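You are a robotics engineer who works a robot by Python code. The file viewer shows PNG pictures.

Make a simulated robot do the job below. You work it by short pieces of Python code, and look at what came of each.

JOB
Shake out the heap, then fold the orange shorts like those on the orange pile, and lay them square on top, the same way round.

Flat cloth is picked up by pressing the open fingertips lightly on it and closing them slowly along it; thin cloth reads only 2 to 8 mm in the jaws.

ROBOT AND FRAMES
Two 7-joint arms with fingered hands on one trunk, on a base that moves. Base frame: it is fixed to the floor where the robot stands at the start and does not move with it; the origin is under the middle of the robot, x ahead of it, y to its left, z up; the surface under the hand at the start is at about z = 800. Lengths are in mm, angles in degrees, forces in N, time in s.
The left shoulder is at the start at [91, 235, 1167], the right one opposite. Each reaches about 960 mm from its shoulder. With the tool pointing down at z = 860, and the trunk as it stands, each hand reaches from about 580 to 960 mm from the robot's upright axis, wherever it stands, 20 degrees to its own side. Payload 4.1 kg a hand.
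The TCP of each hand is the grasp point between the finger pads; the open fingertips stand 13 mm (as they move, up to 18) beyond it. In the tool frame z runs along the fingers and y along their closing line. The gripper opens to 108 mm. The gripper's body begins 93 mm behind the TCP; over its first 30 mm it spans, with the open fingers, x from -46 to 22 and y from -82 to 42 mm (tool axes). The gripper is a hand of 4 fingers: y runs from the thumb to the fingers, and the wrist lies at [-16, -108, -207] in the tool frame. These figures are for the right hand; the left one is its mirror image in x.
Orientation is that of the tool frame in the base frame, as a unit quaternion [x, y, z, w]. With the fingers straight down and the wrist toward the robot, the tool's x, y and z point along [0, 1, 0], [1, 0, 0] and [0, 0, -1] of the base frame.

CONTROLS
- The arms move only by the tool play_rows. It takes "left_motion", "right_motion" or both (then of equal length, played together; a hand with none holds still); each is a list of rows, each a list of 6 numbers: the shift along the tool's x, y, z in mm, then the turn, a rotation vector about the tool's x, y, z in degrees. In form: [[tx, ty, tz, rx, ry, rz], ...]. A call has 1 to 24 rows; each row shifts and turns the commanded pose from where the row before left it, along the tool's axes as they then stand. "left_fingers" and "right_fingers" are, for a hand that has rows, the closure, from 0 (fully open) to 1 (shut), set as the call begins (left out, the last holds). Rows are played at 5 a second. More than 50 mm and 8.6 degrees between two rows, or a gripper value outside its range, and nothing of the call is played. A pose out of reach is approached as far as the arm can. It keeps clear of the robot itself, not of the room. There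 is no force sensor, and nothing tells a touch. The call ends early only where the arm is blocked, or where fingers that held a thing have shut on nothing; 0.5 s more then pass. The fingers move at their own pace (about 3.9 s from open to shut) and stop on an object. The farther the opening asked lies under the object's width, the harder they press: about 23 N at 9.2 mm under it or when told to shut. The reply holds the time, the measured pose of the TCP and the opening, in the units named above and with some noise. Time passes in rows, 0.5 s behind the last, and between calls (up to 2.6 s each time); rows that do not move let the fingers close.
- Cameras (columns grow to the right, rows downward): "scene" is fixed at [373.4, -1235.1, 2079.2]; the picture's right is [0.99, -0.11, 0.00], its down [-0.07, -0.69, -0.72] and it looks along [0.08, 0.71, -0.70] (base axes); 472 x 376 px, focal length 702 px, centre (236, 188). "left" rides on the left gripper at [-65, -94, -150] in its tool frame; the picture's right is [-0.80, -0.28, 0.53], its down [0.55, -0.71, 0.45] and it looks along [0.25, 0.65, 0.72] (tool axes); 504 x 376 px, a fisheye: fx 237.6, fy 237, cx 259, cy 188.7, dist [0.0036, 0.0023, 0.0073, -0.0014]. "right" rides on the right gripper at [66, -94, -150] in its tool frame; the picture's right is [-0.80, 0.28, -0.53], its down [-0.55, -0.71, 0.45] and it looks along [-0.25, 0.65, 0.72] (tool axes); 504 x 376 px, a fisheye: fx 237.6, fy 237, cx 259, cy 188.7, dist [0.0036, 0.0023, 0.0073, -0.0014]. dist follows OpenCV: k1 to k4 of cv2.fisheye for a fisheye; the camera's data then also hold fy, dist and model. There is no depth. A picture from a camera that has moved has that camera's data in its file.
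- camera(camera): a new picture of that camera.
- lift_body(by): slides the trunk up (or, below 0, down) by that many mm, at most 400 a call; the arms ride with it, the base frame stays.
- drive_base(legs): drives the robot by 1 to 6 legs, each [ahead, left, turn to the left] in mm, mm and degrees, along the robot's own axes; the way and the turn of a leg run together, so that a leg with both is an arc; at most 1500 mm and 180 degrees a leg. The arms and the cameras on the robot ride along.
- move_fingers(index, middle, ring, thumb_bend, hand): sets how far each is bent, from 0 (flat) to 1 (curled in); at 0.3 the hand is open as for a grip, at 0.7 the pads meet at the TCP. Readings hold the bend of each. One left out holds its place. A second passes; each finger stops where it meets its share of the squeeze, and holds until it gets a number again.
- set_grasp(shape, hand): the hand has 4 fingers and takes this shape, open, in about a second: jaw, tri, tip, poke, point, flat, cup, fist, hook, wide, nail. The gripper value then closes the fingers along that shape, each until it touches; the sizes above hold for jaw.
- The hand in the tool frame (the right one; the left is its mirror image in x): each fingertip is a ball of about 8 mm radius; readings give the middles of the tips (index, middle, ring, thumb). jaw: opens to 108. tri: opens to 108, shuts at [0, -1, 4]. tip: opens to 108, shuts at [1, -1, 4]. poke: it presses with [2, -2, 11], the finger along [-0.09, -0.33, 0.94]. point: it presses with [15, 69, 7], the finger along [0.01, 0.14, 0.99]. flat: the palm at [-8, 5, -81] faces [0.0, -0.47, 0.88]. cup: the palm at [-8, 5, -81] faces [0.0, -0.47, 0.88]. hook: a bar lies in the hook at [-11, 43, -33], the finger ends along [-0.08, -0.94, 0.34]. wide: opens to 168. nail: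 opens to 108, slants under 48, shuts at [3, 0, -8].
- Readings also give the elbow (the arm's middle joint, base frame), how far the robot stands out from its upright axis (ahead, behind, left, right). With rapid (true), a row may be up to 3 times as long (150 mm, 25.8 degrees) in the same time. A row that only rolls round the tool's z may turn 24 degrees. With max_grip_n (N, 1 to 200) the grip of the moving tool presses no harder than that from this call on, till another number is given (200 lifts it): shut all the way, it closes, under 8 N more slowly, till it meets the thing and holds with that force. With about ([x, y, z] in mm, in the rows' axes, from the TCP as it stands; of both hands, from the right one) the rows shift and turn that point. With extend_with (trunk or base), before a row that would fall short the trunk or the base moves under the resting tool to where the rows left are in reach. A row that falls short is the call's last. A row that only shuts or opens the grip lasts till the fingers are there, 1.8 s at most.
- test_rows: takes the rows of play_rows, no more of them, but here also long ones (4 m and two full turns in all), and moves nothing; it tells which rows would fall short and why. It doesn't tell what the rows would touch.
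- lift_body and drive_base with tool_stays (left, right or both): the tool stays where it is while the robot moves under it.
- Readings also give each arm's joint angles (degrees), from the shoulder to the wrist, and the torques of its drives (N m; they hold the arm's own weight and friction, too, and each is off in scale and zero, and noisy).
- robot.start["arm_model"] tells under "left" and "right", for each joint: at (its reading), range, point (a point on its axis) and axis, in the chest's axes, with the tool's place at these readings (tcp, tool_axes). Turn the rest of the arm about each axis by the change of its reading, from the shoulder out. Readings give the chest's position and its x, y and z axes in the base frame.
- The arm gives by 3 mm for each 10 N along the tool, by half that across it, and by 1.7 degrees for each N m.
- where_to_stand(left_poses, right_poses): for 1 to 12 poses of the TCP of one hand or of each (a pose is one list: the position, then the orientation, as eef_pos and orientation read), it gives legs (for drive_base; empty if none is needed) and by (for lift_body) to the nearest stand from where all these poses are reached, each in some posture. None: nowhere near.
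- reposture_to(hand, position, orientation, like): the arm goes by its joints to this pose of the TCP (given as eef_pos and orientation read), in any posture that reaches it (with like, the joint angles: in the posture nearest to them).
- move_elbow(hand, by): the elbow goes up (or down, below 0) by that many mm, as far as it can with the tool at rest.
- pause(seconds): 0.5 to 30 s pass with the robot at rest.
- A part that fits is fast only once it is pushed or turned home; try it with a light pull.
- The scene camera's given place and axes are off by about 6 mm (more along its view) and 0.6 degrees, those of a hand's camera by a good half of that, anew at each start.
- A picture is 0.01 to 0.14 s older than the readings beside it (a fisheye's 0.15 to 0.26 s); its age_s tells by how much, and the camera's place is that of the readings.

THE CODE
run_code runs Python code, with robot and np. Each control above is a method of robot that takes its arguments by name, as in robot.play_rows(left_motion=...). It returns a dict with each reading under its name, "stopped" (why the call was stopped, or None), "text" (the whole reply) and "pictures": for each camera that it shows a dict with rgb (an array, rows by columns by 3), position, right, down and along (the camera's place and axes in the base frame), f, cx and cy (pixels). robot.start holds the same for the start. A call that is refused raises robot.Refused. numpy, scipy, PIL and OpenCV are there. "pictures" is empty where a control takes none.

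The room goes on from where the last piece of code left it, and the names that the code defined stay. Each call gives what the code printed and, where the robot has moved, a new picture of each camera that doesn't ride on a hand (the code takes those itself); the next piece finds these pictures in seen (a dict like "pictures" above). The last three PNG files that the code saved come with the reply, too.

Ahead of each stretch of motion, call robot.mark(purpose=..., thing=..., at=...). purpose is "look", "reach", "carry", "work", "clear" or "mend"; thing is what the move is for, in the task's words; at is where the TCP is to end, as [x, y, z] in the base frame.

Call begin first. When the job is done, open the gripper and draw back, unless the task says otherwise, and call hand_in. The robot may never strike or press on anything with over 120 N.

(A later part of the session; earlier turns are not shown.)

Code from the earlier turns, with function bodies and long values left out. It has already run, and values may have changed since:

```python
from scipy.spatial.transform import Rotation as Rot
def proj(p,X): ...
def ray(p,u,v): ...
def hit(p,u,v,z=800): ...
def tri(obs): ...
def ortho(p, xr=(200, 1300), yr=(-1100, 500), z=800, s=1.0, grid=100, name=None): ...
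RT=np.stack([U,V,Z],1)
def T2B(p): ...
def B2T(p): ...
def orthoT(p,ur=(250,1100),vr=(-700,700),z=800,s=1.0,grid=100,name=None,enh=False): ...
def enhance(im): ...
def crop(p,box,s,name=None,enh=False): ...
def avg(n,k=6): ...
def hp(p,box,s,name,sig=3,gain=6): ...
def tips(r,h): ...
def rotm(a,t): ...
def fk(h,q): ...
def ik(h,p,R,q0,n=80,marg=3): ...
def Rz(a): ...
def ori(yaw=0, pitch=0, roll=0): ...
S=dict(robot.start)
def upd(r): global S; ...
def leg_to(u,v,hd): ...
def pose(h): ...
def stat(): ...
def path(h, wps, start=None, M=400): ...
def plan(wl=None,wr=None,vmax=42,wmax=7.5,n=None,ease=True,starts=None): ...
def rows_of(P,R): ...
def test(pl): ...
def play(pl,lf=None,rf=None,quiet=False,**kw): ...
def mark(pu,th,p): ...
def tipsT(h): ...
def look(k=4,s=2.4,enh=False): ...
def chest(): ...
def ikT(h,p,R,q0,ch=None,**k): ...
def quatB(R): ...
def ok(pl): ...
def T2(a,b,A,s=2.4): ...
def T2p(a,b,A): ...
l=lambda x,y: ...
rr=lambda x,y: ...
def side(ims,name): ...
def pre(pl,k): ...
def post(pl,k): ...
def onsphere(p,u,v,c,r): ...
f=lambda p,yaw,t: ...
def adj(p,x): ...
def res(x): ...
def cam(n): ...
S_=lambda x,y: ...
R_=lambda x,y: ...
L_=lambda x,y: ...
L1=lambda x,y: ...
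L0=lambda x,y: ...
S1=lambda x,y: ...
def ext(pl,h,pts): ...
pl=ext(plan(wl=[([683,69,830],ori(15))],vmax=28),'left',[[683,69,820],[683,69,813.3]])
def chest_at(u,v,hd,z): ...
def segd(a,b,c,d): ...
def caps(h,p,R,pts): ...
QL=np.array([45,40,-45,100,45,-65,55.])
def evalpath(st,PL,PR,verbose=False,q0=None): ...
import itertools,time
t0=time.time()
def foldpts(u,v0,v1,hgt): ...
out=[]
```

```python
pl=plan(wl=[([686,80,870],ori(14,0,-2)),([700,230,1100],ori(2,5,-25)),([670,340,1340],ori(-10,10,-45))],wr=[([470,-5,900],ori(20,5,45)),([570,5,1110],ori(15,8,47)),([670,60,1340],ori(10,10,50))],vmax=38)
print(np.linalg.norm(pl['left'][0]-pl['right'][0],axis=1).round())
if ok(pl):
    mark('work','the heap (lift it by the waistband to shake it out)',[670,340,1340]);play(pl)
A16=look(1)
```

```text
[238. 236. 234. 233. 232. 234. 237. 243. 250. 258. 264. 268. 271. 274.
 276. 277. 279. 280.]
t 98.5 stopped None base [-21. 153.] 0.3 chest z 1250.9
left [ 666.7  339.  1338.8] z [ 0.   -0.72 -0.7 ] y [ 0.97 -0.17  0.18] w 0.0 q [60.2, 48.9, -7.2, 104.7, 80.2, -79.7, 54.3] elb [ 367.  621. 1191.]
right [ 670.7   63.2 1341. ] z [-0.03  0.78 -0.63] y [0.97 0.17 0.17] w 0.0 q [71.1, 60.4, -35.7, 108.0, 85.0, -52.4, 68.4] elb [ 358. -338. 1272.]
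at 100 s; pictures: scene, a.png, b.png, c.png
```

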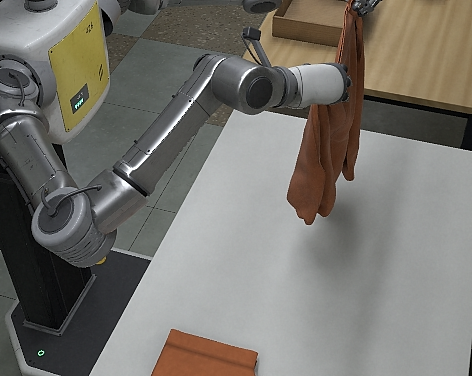

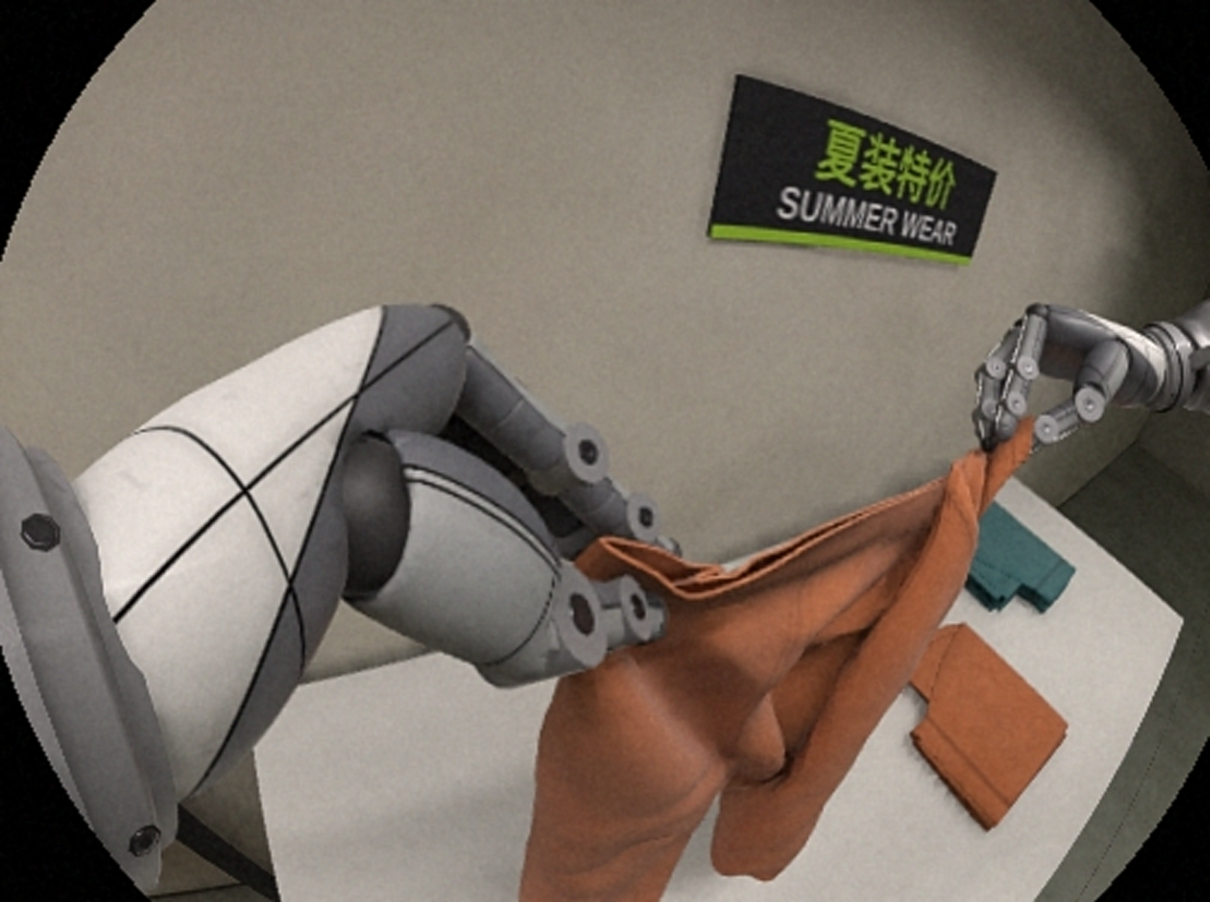

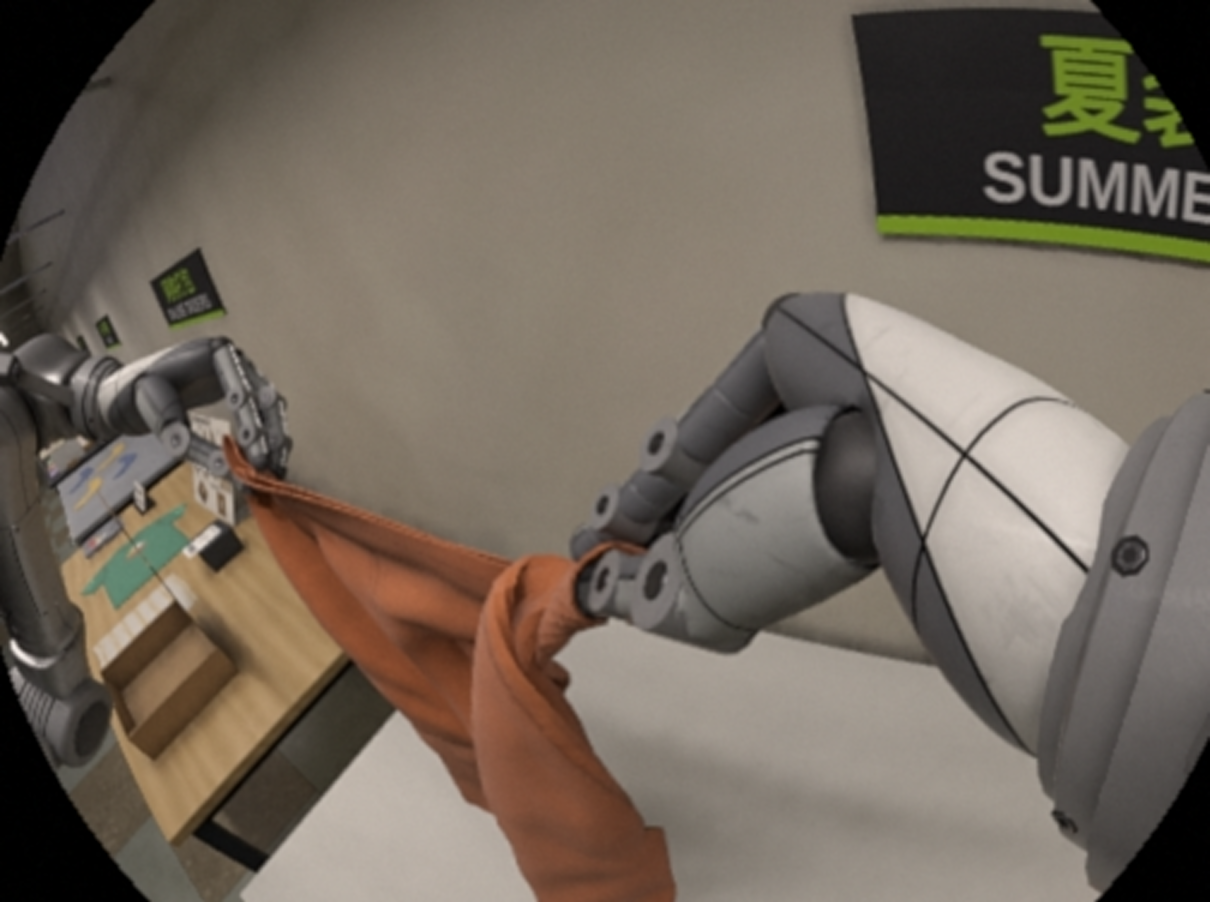

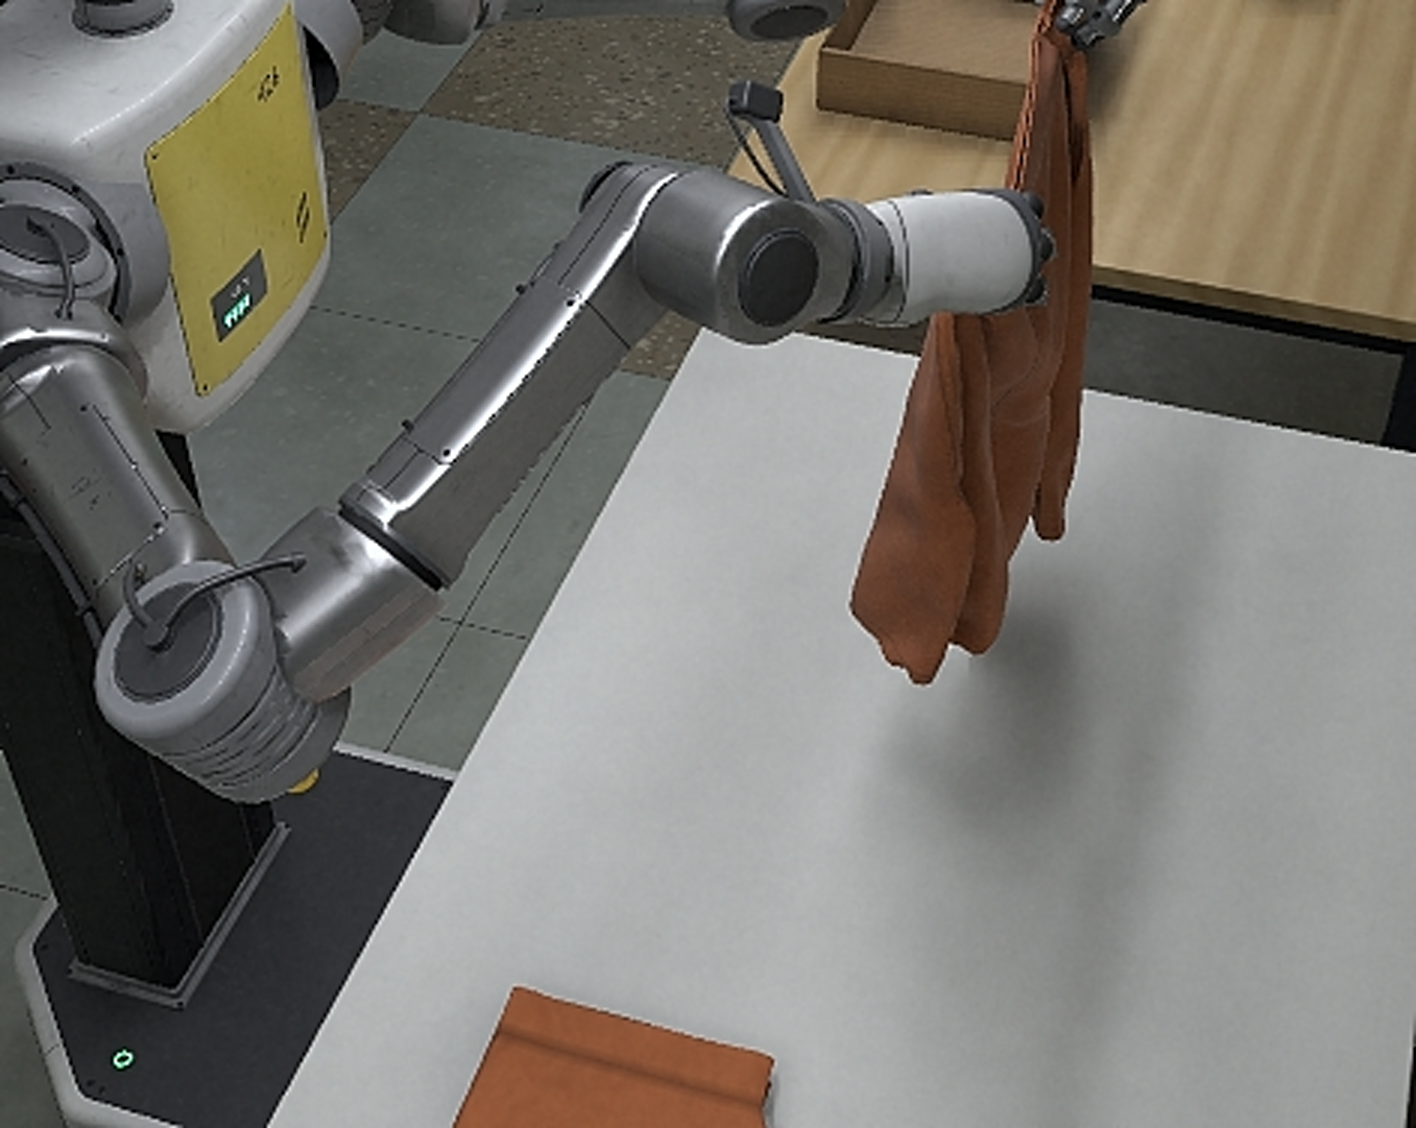

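```python
A16={n:avg(n,6) for n in ['left','right','scene']}
crop(A16['left'],(320,150,450,290),9,'a.png',True)
crop(A16['right'],(170,205,300,335),9,'b.png',True)
print(S['left_joint torques'],S['right_joint torques'],S['left_fingertips'],S['right_fingertips'])
```

```text
[22.6, 11.77, 7.75, 0.03, -1.28, 1.09, -0.09] [25.41, 13.33, 11.19, -1.28, -1.93, 0.58, -0.03] [[-11.9, 0.3, 2.9], [5.2, 4.2, 7.0], [28.0, 0.3, -0.1], [0.3, -13.4, 4.0]] [[9.4, 1.1, 4.0], [-7.0, 2.6, 5.9], [-27.8, 0.3, -0.1], [0.4, -10.8, 3.9]]
at 106 s; pictures: a.png, b.png
```

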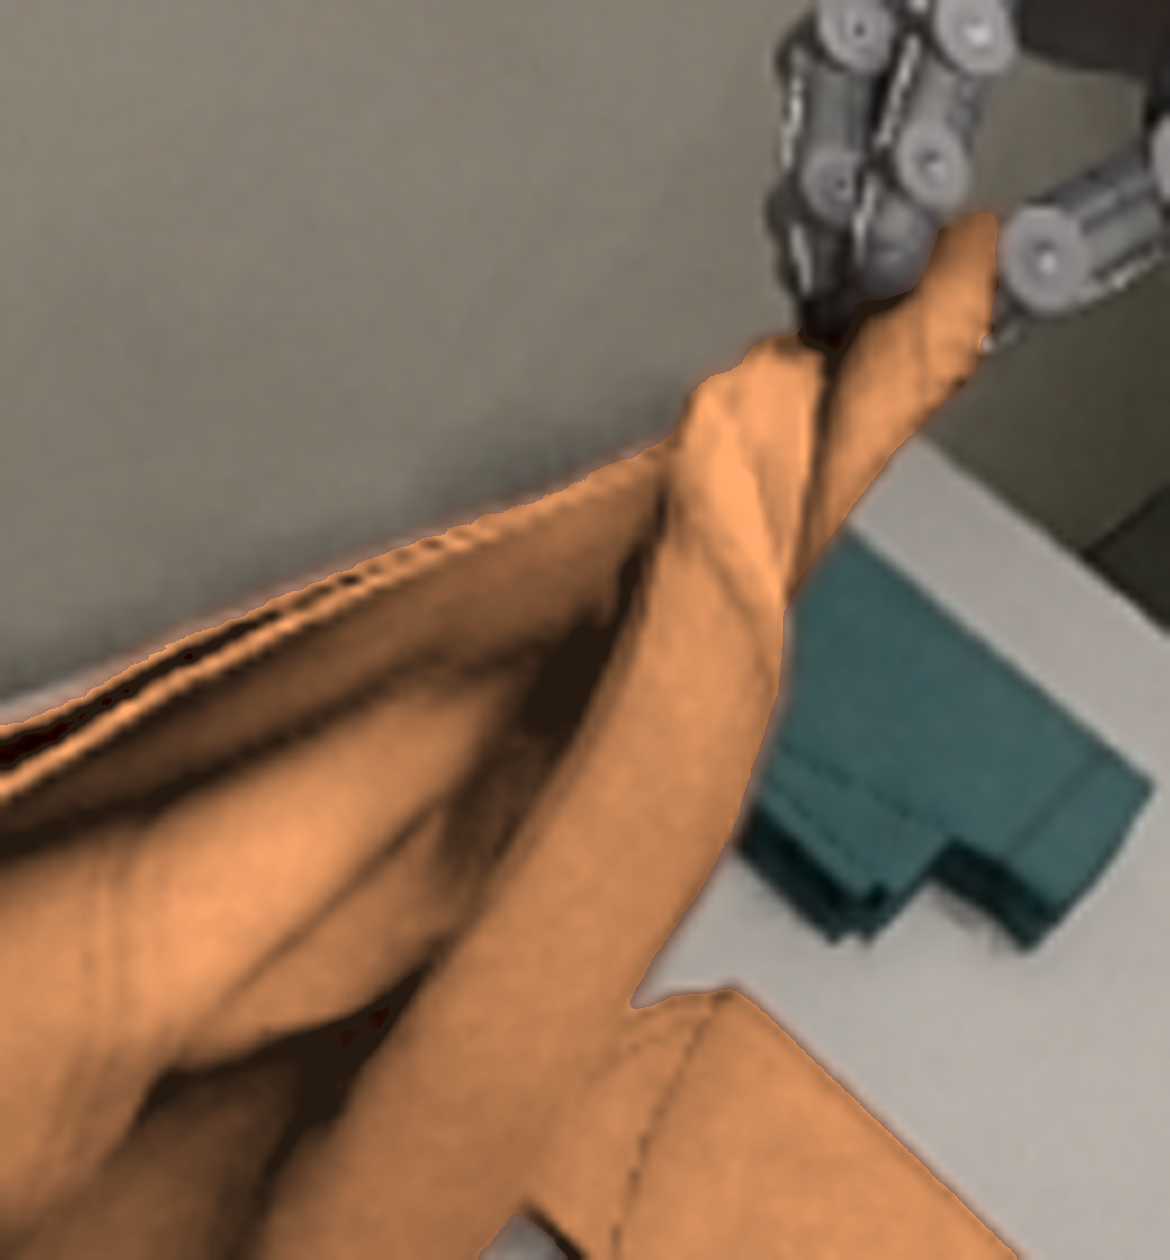

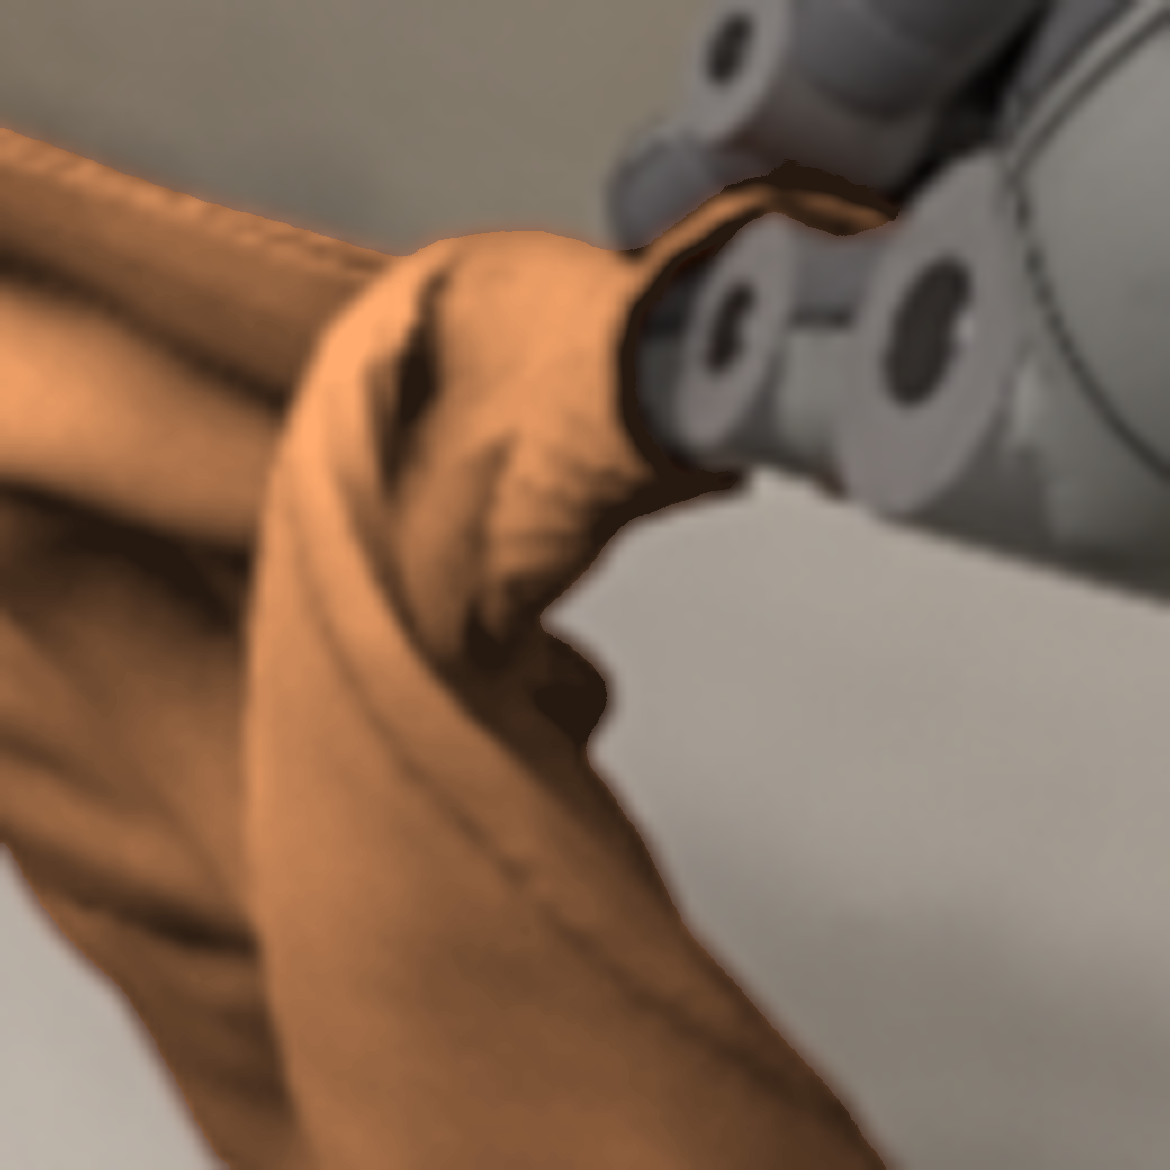

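```python
def fkT(h,q):
    c,C=chest();t,R,pts,axs=fk(h,q);return B2T(C@t+c),RT.T@C@R,B2T(pts@C.T+c)
qR=np.array(S['right_joint angles']);print(fkT('right',qR)[0],pose('right')[0])
def hold_tcp(q,p,idx=(0,1,2,3)):
    q=np.array(q,float)
    for i in range(30):
        c,C=chest();t,R,pts,axs=fk('right',q);e=C.T@(T2B(p)-c)-t
        J=np.cross(axs,t-pts).T[:,list(idx)];q[list(idx)]+=np.degrees(np.linalg.pinv(J)@e)
    return q
pL,RL=pose('left')
for j6,vv in((-52,120),(-30,120),(-15,110),(0,110)):
    qa=qR.copy();qa[5]=j6;qa=hold_tcp(qa,[670,vv,1340])
    qb=qa.copy();qb[4]-=180;qb[6]-=180;qb[5]=-j6;qb=hold_tcp(qb,[670,vv,1340])
    P=np.array([fkT('right',qa+(qb-qa)*s)[0] for s in np.linspace(0,1,13)])
    zz=np.array([fkT('right',qa+(qb-qa)*s)[1][:,2] for s in np.linspace(0,1,13)]);d=(pL-P);dn=np.linalg.norm(d,axis=1)
    print(j6,qa.round(),qb.round(),'\n dist',dn.round(),'\n ang',np.degrees(np.arccos((zz*d).sum(1)/dn)).round(),'\n',P.min(0).round(),P.max(0).round())
```

```text
[ 666.06276143   64.89599354 1343.82808976] [ 670.67167824   63.2147926  1341.        ]
-52 [ 73.  53. -37. 105.  85. -52.  68.] [  74.   54.  -37.   89.  -95.   52. -112.] 
 dist [219. 250. 291. 332. 367. 389. 394. 380. 347. 298. 243. 206. 219.] 
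 ang [ 37.  40.  55.  72.  88. 101. 109. 110. 102.  84.  58.  20.  32.] 
 [ 605.   34. 1340.] [ 753.  150. 1607.]
-30 [ 68.  57. -41. 108.  85. -30.  68.] [  68.   58.  -40.   94.  -95.   30. -112.] 
 dist [219. 244. 273. 303. 328. 344. 349. 341. 318. 284. 246. 217. 219.] 
 ang [ 23.  33.  49.  66.  82.  93. 100. 100.  92.  77.  53.  20.  21.] 
 [ 627.   37. 1340.] [ 735.  132. 1531.]
-15 [ 64.  58. -43. 109.  85. -15.  68.] [  64.   59.  -42.   96.  -95.   15. -112.] 
 dist [229. 247. 268. 290. 310. 325. 331. 326. 310. 285. 256. 233. 229.] 
 ang [12. 27. 45. 63. 78. 89. 95. 94. 86. 71. 50. 21. 14.] 
 [ 645.   35. 1340.] [ 730.  112. 1476.]
0 [ 61.  57. -46. 109.  85.   0.  68.] [  61.   58.  -45.   96.  -95.    0. -112.] 
 dist [229. 237. 249. 265. 283. 297. 306. 306. 297. 280. 259. 239. 229.] 
 ang [ 4. 19. 39. 58. 74. 85. 91. 90. 82. 69. 50. 27.  9.] 
 [ 663.   45. 1335.] [ 731.  110. 1426.]
at 106 s; pictures: none, as the robot has not moved
```

```python
qa=qR.copy();qa[5]=-3;qa=hold_tcp(qa,[650,100,1340]);pa,Ra,pts=fkT('right',qa)
fa=pts[5]-pts[3];print(qa.round(),fa/np.linalg.norm(fa))
qb=qa.copy();qb[4]-=180;qb[6]-=180;qb[5]=3;qb=hold_tcp(qb,pa)
P=np.array([fkT('right',qa+(qb-qa)*s)[0] for s in np.linspace(0,1,13)])
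for pl_ in([760,290,1360],[780,270,1370],[740,300,1360]):
    print(pl_,np.linalg.norm(P-pl_,axis=1).round())
print(evalpath((-21,153,0,1252),[None]*3,[(np.array([u,50,z]),ori(10,p,45)) for u,z,p in((890,1290,25),(640,1040,15),(385,850,0))],True,q0={'right':np.array([70,57,-40,96,-95,45,-112.])}))
pl=plan(wl=[([765,290,1360],ori(-25,10,-45))],wr=[(pa,Ra)],vmax=25,wmax=7)
print(np.linalg.norm(pl['left'][0]-pl['right'][0],axis=1).round())
if ok(pl):
    mark('mend','twisted waistband corner of the orange shorts',pa);play(pl)
crop(cam('left'),(200,60,504,376),3,'a.png',True)
crop(cam('right'),(60,100,400,376),3,'b.png',True)
```

```text
[ 60.  60. -44. 113.  85.  -3.  68.] [0.69116089 0.6807411  0.24266886]
[760, 290, 1360] [220. 222. 227. 235. 246. 258. 267. 271. 269. 259. 245. 230. 220.]
[780, 270, 1370] [216. 216. 218. 224. 232. 243. 252. 256. 256. 249. 237. 224. 216.]
[740, 300, 1360] [220. 224. 230. 240. 253. 265. 274. 276. 272. 261. 245. 229. 220.]
right [ 890   50 1290] [  79.   28.  -13.   26.  -90.   53. -169.] 100.6
right [ 640   50 1040] [  45.   59.  -49.   95.  -90.   23. -152.] 0.8
right [385  50 850] [  11.   60.  -44.  120. -127.   26. -127.] 0.1
(np.float64(100.6), 119)
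[276. 269. 256. 244. 235. 228. 224. 223.]
t 109.0 stopped None base [-21. 153.] 0.3 chest z 1250.9
left [ 764.9  290.6 1360.7] z [-0.19 -0.69 -0.7 ] y [ 0.9  -0.41  0.17] w 0.0 q [80.0, 37.5, -13.0, 64.5, 88.6, -82.9, 24.7] elb [ 431.  521. 1275.]
right [ 649.7   97.3 1338.9] z [-0.09  0.99 -0.07] y [0.9  0.11 0.43] w 0.0 q [50.1, 49.1, -25.4, 113.3, 83.2, -20.0, 62.2] elb [ 343. -319. 1132.]
at 110 s; pictures: scene, a.png, b.png
```

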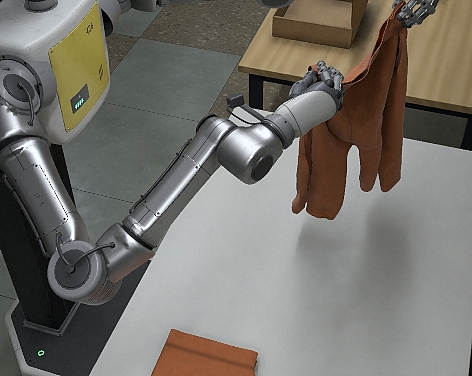

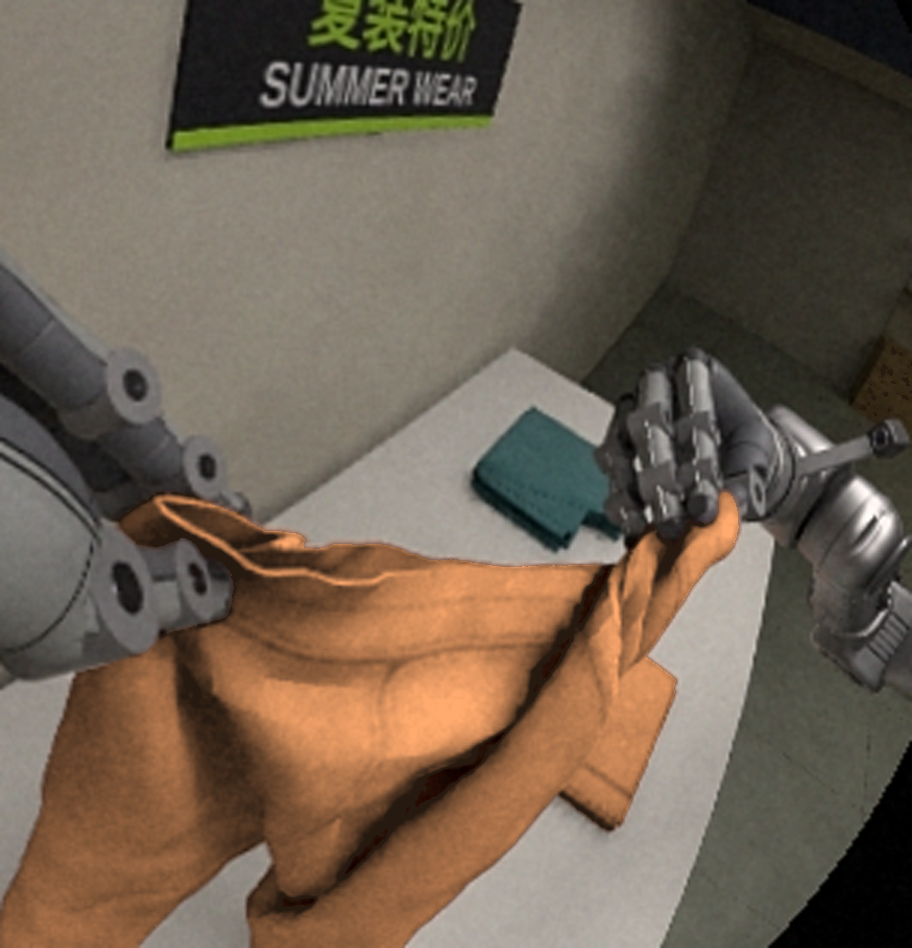

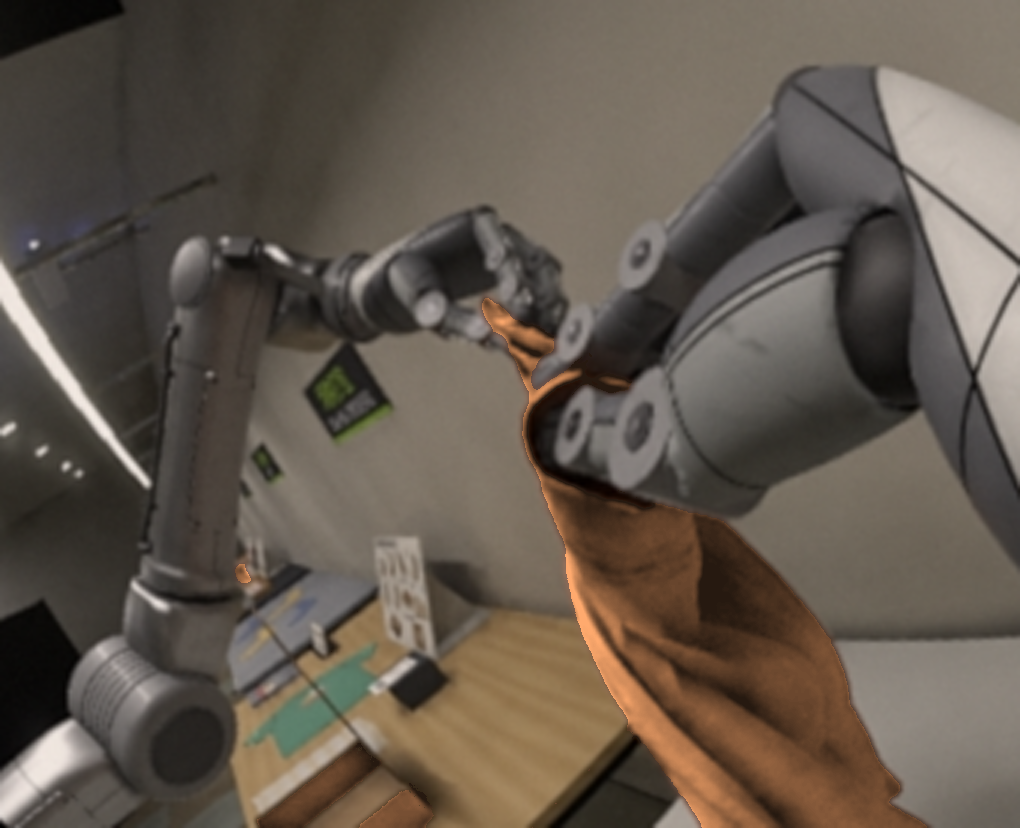

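```python
qa=np.array(S['right_joint angles']);pL,RL=pose('left');pa=fkT('right',qa)[0]
for j6,tgt in((20,pa),(0,pa),(0,pa+[0,0,-30]),(10,pa+[10,0,-40]),(30,pa+[10,0,-30])):
    qb=qa.copy();qb[4]-=180;qb[6]-=180;qb[5]=j6;qb=hold_tcp(qb,tgt)
    F=[fkT('right',qa+(qb-qa)*s) for s in np.linspace(0,1,13)];P=np.array([f[0] for f in F]);zz=np.array([f[1][:,2] for f in F]);d=pL-P;dn=np.linalg.norm(d,axis=1)
    print(j6,qb.round(),'\n dist',dn.round(),'\n ang',np.degrees(np.arccos((zz*d).sum(1)/dn)).round(),P.min(0).round(),P.max(0).round(),F[-1][1][:,2].round(2),F[-1][1][:,1].round(2))
for u in(800,830,860,890):
  for yaw,p,ro in((10,25,45),(0,10,55),(-10,20,55),(-20,20,60),(-15,0,60)):
    q,e,_=ikT('right',[u,50,1290],ori(yaw,p,ro),[70,50,-40,70,-95,40,-130]);print(u,yaw,p,ro,q.round(),round(e,1))
```

```text
20 [  50.   50.  -24.  100.  -97.   20. -118.] 
 dist [227. 234. 248. 270. 294. 315. 330. 334. 326. 307. 278. 248. 227.] 
 ang [38. 21. 23. 40. 58. 73. 84. 89. 87. 79. 64. 44. 26.] [ 614.  -13. 1341.] [ 714.   98. 1484.] [ 0.12  0.99 -0.05] [ 0.94 -0.09  0.34]
0 [  47.   48.  -30.  100.  -97.    0. -118.] 
 dist [227. 231. 244. 265. 288. 308. 323. 328. 321. 304. 278. 250. 227.] 
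 ang [38. 25. 32. 49. 66. 80. 89. 92. 88. 79. 64. 44. 24.] [ 638.  -25. 1336.] [ 735.   98. 1447.] [0.14 0.97 0.18] [ 0.89 -0.2   0.4 ]
0 [  45.   49.  -31.  101.  -97.    0. -118.] 
 dist [227. 232. 245. 265. 287. 307. 320. 323. 315. 296. 272. 247. 232.] 
 ang [38. 26. 33. 50. 66. 79. 87. 89. 84. 73. 58. 38. 23.] [ 640.  -25. 1311.] [ 736.   98. 1427.] [0.15 0.98 0.16] [ 0.91 -0.19  0.36]
10 [  47.   49.  -29.   99.  -97.   10. -118.] 
 dist [227. 232. 246. 266. 288. 307. 319. 320. 310. 290. 264. 240. 229.] 
 ang [38. 24. 29. 46. 63. 76. 85. 87. 82. 72. 55. 34. 25.] [ 642.  -19. 1301.] [ 728.   98. 1440.] [0.14 0.99 0.03] [ 0.94 -0.15  0.32]
30 [  51.   50.  -24.   98.  -97.   30. -118.] 
 dist [227. 234. 250. 271. 295. 315. 327. 328. 317. 294. 264. 236. 227.] 
 ang [38. 19. 20. 38. 56. 71. 82. 86. 84. 75. 59. 40. 33.] [ 613.   -4. 1311.] [ 708.   99. 1485.] [ 0.1   0.98 -0.18] [ 0.97 -0.05  0.24]
800 10 25 45 [  67.   41.  -22.   62.  -90.   50. -169.] 5.9
800 0 10 55 [  69.   44.  -29.   62.  -89.   51. -149.] 0.3
800 -10 20 55 [  82.   60.  -66.   75.  -90.   21. -124.] 0.0
800 -20 20 60 [  77.   58.  -53.   83. -125.   30.  -91.] 0.1
800 -15 0 60 [  79.   56.  -55.   70.  -88.   38. -114.] 0.0
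830 10 25 45 [  70.   37.  -20.   53.  -90.   52. -169.] 30.6
830 0 10 55 [  72.   39.  -27.   52.  -89.   53. -155.] 0.5
830 -10 20 55 [  77.   53.  -54.   67.  -89.   26. -135.] 0.2
830 -20 20 60 [  84.   57.  -64.   75. -118.   22.  -93.] 0.0
830 -15 0 60 [  79.   51.  -52.   62.  -87.   40. -121.] 0.0
860 10 25 45 [  74.   33.  -17.   42.  -90.   53. -169.] 59.5
860 0 10 55 [  76.   35.  -24.   41.  -89.   54. -163.] 1.0
860 -10 20 55 [  75.   46.  -45.   58.  -89.   31. -145.] 0.3
860 -20 20 60 [  89.   54.  -76.   66. -104.   15. -101.] 0.0
860 -15 0 60 [  79.   45.  -48.   52.  -86.   42. -129.] 0.0
890 10 25 45 [  79.   29.  -13.   27.  -90.   53. -169.] 96.5
890 0 10 55 [  81.   30.  -19.   25.  -90.   55. -169.] 19.0
890 -10 20 55 [  75.   39.  -37.   47.  -89.   34. -155.] 0.8
890 -20 20 60 [  85.   49.  -69.   56.  -89.   15. -123.] 0.0
890 -15 0 60 [  81.   39.  -42.   40.  -87.   45. -138.] 0.2
at 110 s; pictures: none, as the robot has not moved
```

```python
qb=qa.copy();qb[4]-=180;qb[6]-=180;qb[5]=14;qb=hold_tcp(qb,pa+[5,0,-15]);pb,Rb,_=fkT('right',qb)
P=np.array([fkT('right',qa+(qb-qa)*s)[0] for s in np.linspace(0,1,13)])
tl=np.array([795,225,1405]);print(np.linalg.norm(P-tl,axis=1).round())
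pl=plan(wl=[(tl,ori(-25,15,-45))],vmax=28)
if ok(pl):
    mark('mend','twisted waistband corner of the orange shorts',pb);play(pl,quiet=True)
    try:
        r=upd(robot.reposture_to(hand='right',position=T2B(pb).tolist(),orientation=quatB(Rb),like=qb.tolist()));stat()
    except robot.Refused as e:print('refused',e)
crop(cam('left'),(200,60,504,376),3,'a.png',True)
crop(cam('right'),(60,100,400,376),3,'b.png',True)
```

```text
[206. 201. 205. 216. 232. 248. 261. 266. 263. 250. 232. 215. 208.]
refused it found no way there; nothing moved
at 116 s; pictures: scene, a.png, b.png
```

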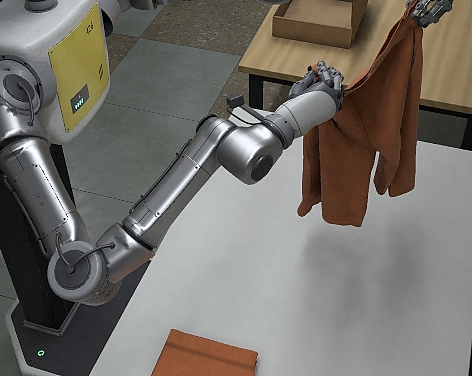

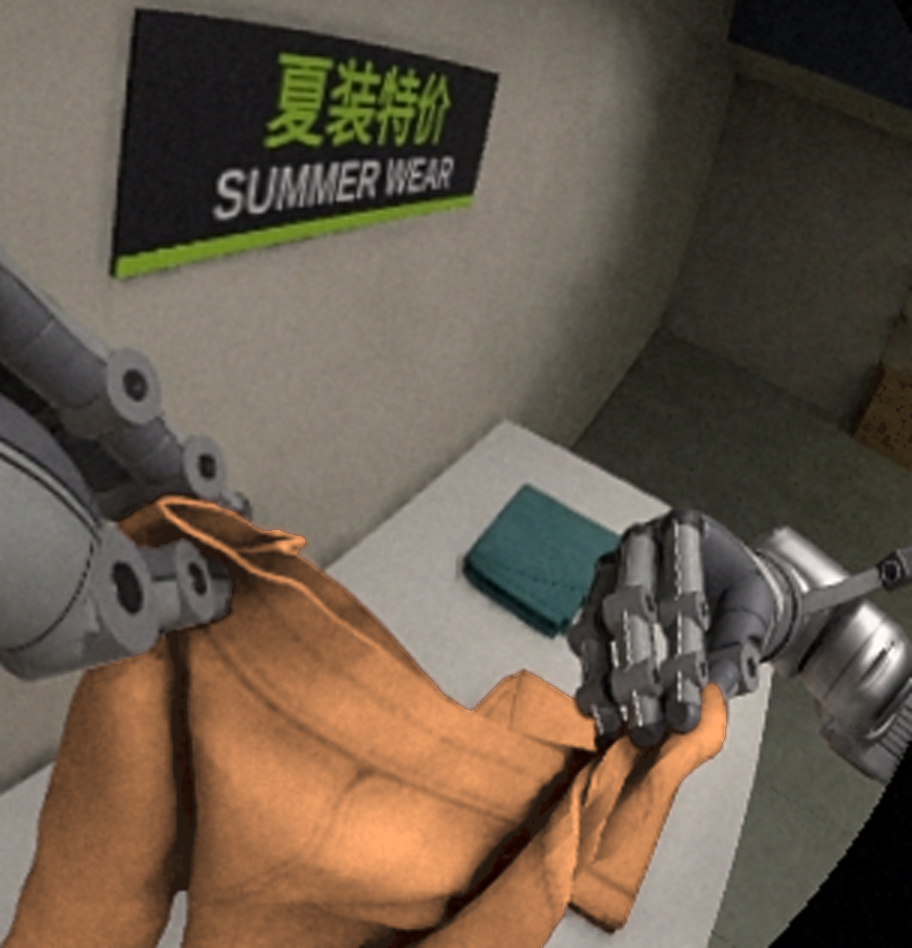

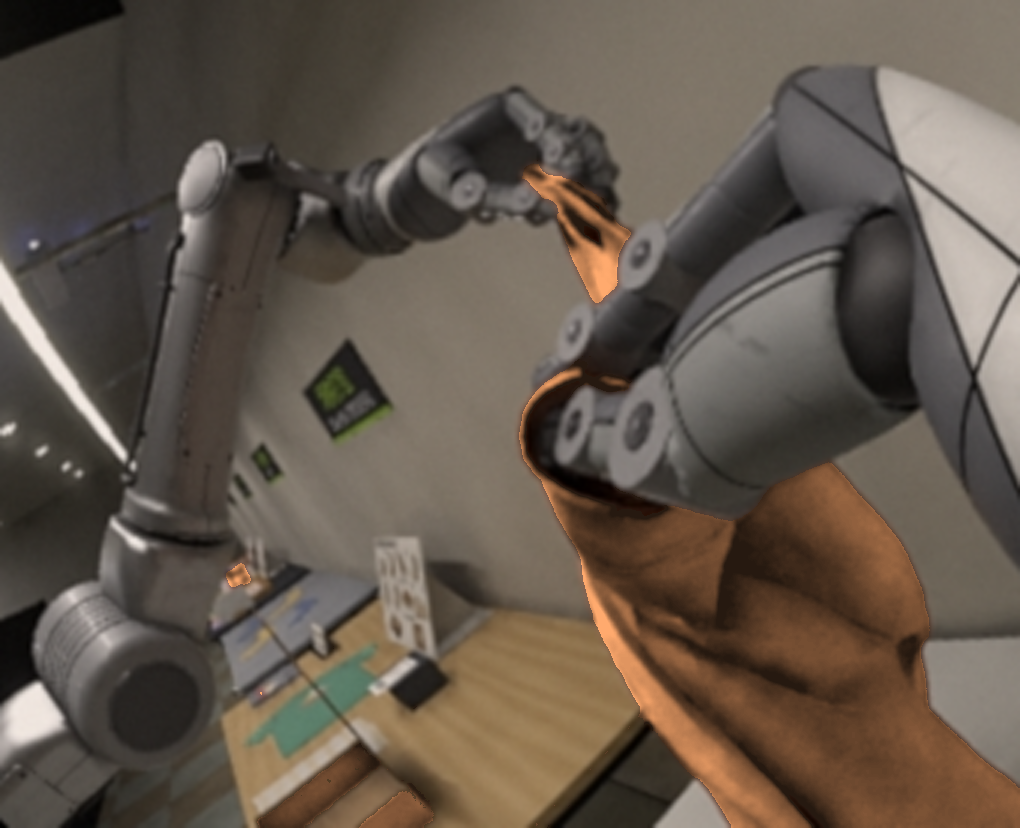

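```python
stat()
for ang in(-360,-300,-240):
    print(ang,robot.test_rows(right_motion=[[0,0,0,0,0,ang/20]]*20)['text'].split('\n')[0][:330])
qa=np.array(S['right_joint angles']);pa=fkT('right',qa)[0];pR,RR=pose('right')
def jpath(keys,n):
    keys=np.array(keys,float);s=np.r_[0,np.cumsum(np.abs(np.diff(keys[:,0]+keys[:,2]))+np.abs(np.diff(keys[:,1])))]
    q=qa.copy();Rs=[];Q=[]
    for t in np.linspace(0,s[-1],n+1):
        q[4:]=[np.interp(t,s,keys[:,i]) for i in range(3)];q=hold_tcp(q,pa);Rs.append(fkT('right',q)[1]);Q.append(q.copy())
    Rs=Rot.from_matrix(np.array(Rs)@Rs[0].T@RR)
    return np.tile(pR,(n+1,1)),Rs,np.array(Q)
cands={'j7 first':[qa[4:],[83,-25,-130],[-90,-25,-125],[-95,30,-118]],
       'j5 first':[qa[4:],[-90,-28,55],[-95,-25,-115],[-95,30,-118]],
       'flip first':[qa[4:],[83,30,60],[-95,30,-118]],
       'linear':[qa[4:],[-97,25,-118]]}
for k,v in cands.items():
    P,Rs,Q=jpath(v,24);print(k,Q[::6].round().tolist());print('   ',robot.test_rows(right_motion=rows_of(P,Rs))['text'].split('\n')[0][:330])
```

```text
t 114.4 stopped None base [-21. 153.] 0.3 chest z 1250.9
left [ 795.4  224.6 1405.4] z [-0.14 -0.72 -0.68] y [ 0.88 -0.41  0.26] w 0.0 q [89.1, 30.9, -14.3, 52.6, 85.6, -77.4, 19.8] elb [ 444.  462. 1320.]
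right [ 649.9   97.2 1338.9] z [-0.09  0.99 -0.07] y [0.9  0.11 0.43] w 0.0 q [50.1, 49.1, -25.4, 113.3, 83.2, -20.0, 62.2] elb [ 343. -319. 1132.]
-360 every row is in reach
-300 every row is in reach
-240 every row is in reach
j7 first [[50.0, 49.0, -25.0, 113.0, 83.0, -20.0, 62.0], [51.0, 50.0, -23.0, 120.0, 83.0, -23.0, -41.0], [47.0, 49.0, -27.0, 125.0, 69.0, -25.0, -130.0], [45.0, 42.0, -41.0, 111.0, -40.0, -25.0, -126.0], [53.0, 51.0, -23.0, 99.0, -95.0, 30.0, -118.0]]
    every row is in reach
j5 first [[50.0, 49.0, -25.0, 113.0, 83.0, -20.0, 62.0], [47.0, 44.0, -34.0, 119.0, -14.0, -25.0, 58.0], [47.0, 40.0, -41.0, 104.0, -91.0, -28.0, 32.0], [47.0, 40.0, -41.0, 97.0, -94.0, -26.0, -69.0], [53.0, 50.0, -23.0, 99.0, -95.0, 30.0, -118.0]]
    every row is in reach
flip first [[50.0, 49.0, -25.0, 113.0, 83.0, -20.0, 62.0], [47.0, 42.0, -39.0, 106.0, 58.0, 30.0, 35.0], [47.0, 44.0, -36.0, 102.0, 7.0, 30.0, -16.0], [48.0, 46.0, -32.0, 96.0, -44.0, 30.0, -67.0], [53.0, 51.0, -23.0, 99.0, -95.0, 30.0, -118.0]]
    every row is in reach
linear [[50.0, 49.0, -25.0, 113.0, 83.0, -20.0, 62.0], [47.0, 47.0, -30.0, 118.0, 38.0, -9.0, 17.0], [45.0, 45.0, -36.0, 114.0, -7.0, 2.0, -28.0], [46.0, 46.0, -33.0, 101.0, -52.0, 14.0, -73.0], [52.0, 50.0, -23.0, 100.0, -97.0, 25.0, -118.0]]
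    every row is in reach
at 122 s; pictures: scene
```

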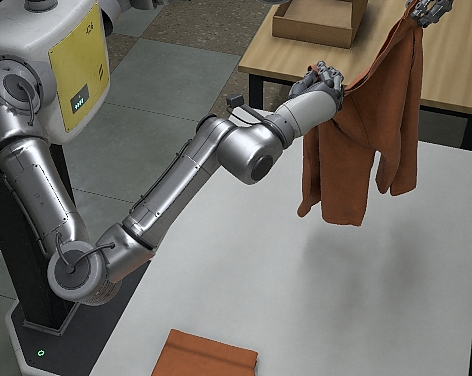

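```python
pl=post(plan(wl=[([730,310,1375],ori(-18,12,-45)),([650,360,1345],ori(-10,10,-50))],n=8),12)
rl=rows_of(*pl['left']);rr_=[[0,0,0,0,0,-a] for a in [8,14]+[19.75]*16+[14,8]]
t=robot.test_rows(left_motion=rl,right_motion=rr_)['text'];print(t[:200],sum(r[5] for r in rr_))
if t.startswith('every'):
    mark('mend','twisted waistband corner of the orange shorts',pose('right')[0])
    r=upd(robot.play_rows(left_motion=rl,right_motion=rr_));stat()
A17=look(1)
```

```text
every row is in reach
left fingertips at the last pose, as now bent (base frame): [[735.0, 51.0, 1351.0], [747.0, 54.0, 1335.0], [755.0, 70.0, 1323.0], [730.0, 63.0, 1339.0]]
right fingertips at the l -360.0
t 128.1 stopped None base [-21. 153.] 0.3 chest z 1252.1
left [ 650.7  361.5 1343.4] z [-0.03 -0.77 -0.64] y [ 0.97 -0.18  0.18] w 0.0 q [56.5, 50.7, -2.7, 105.5, 85.7, -78.3, 53.9] elb [ 350.  639. 1180.]
right [ 650.    97.5 1339.5] z [-0.08  0.99 -0.07] y [0.9  0.1  0.43] w 0.0 q [50.0, 44.6, -26.2, 91.8, -54.4, 25.3, -167.7] elb [ 354. -296. 1116.]
at 130 s; pictures: scene, a.png, b.png, c.png
```

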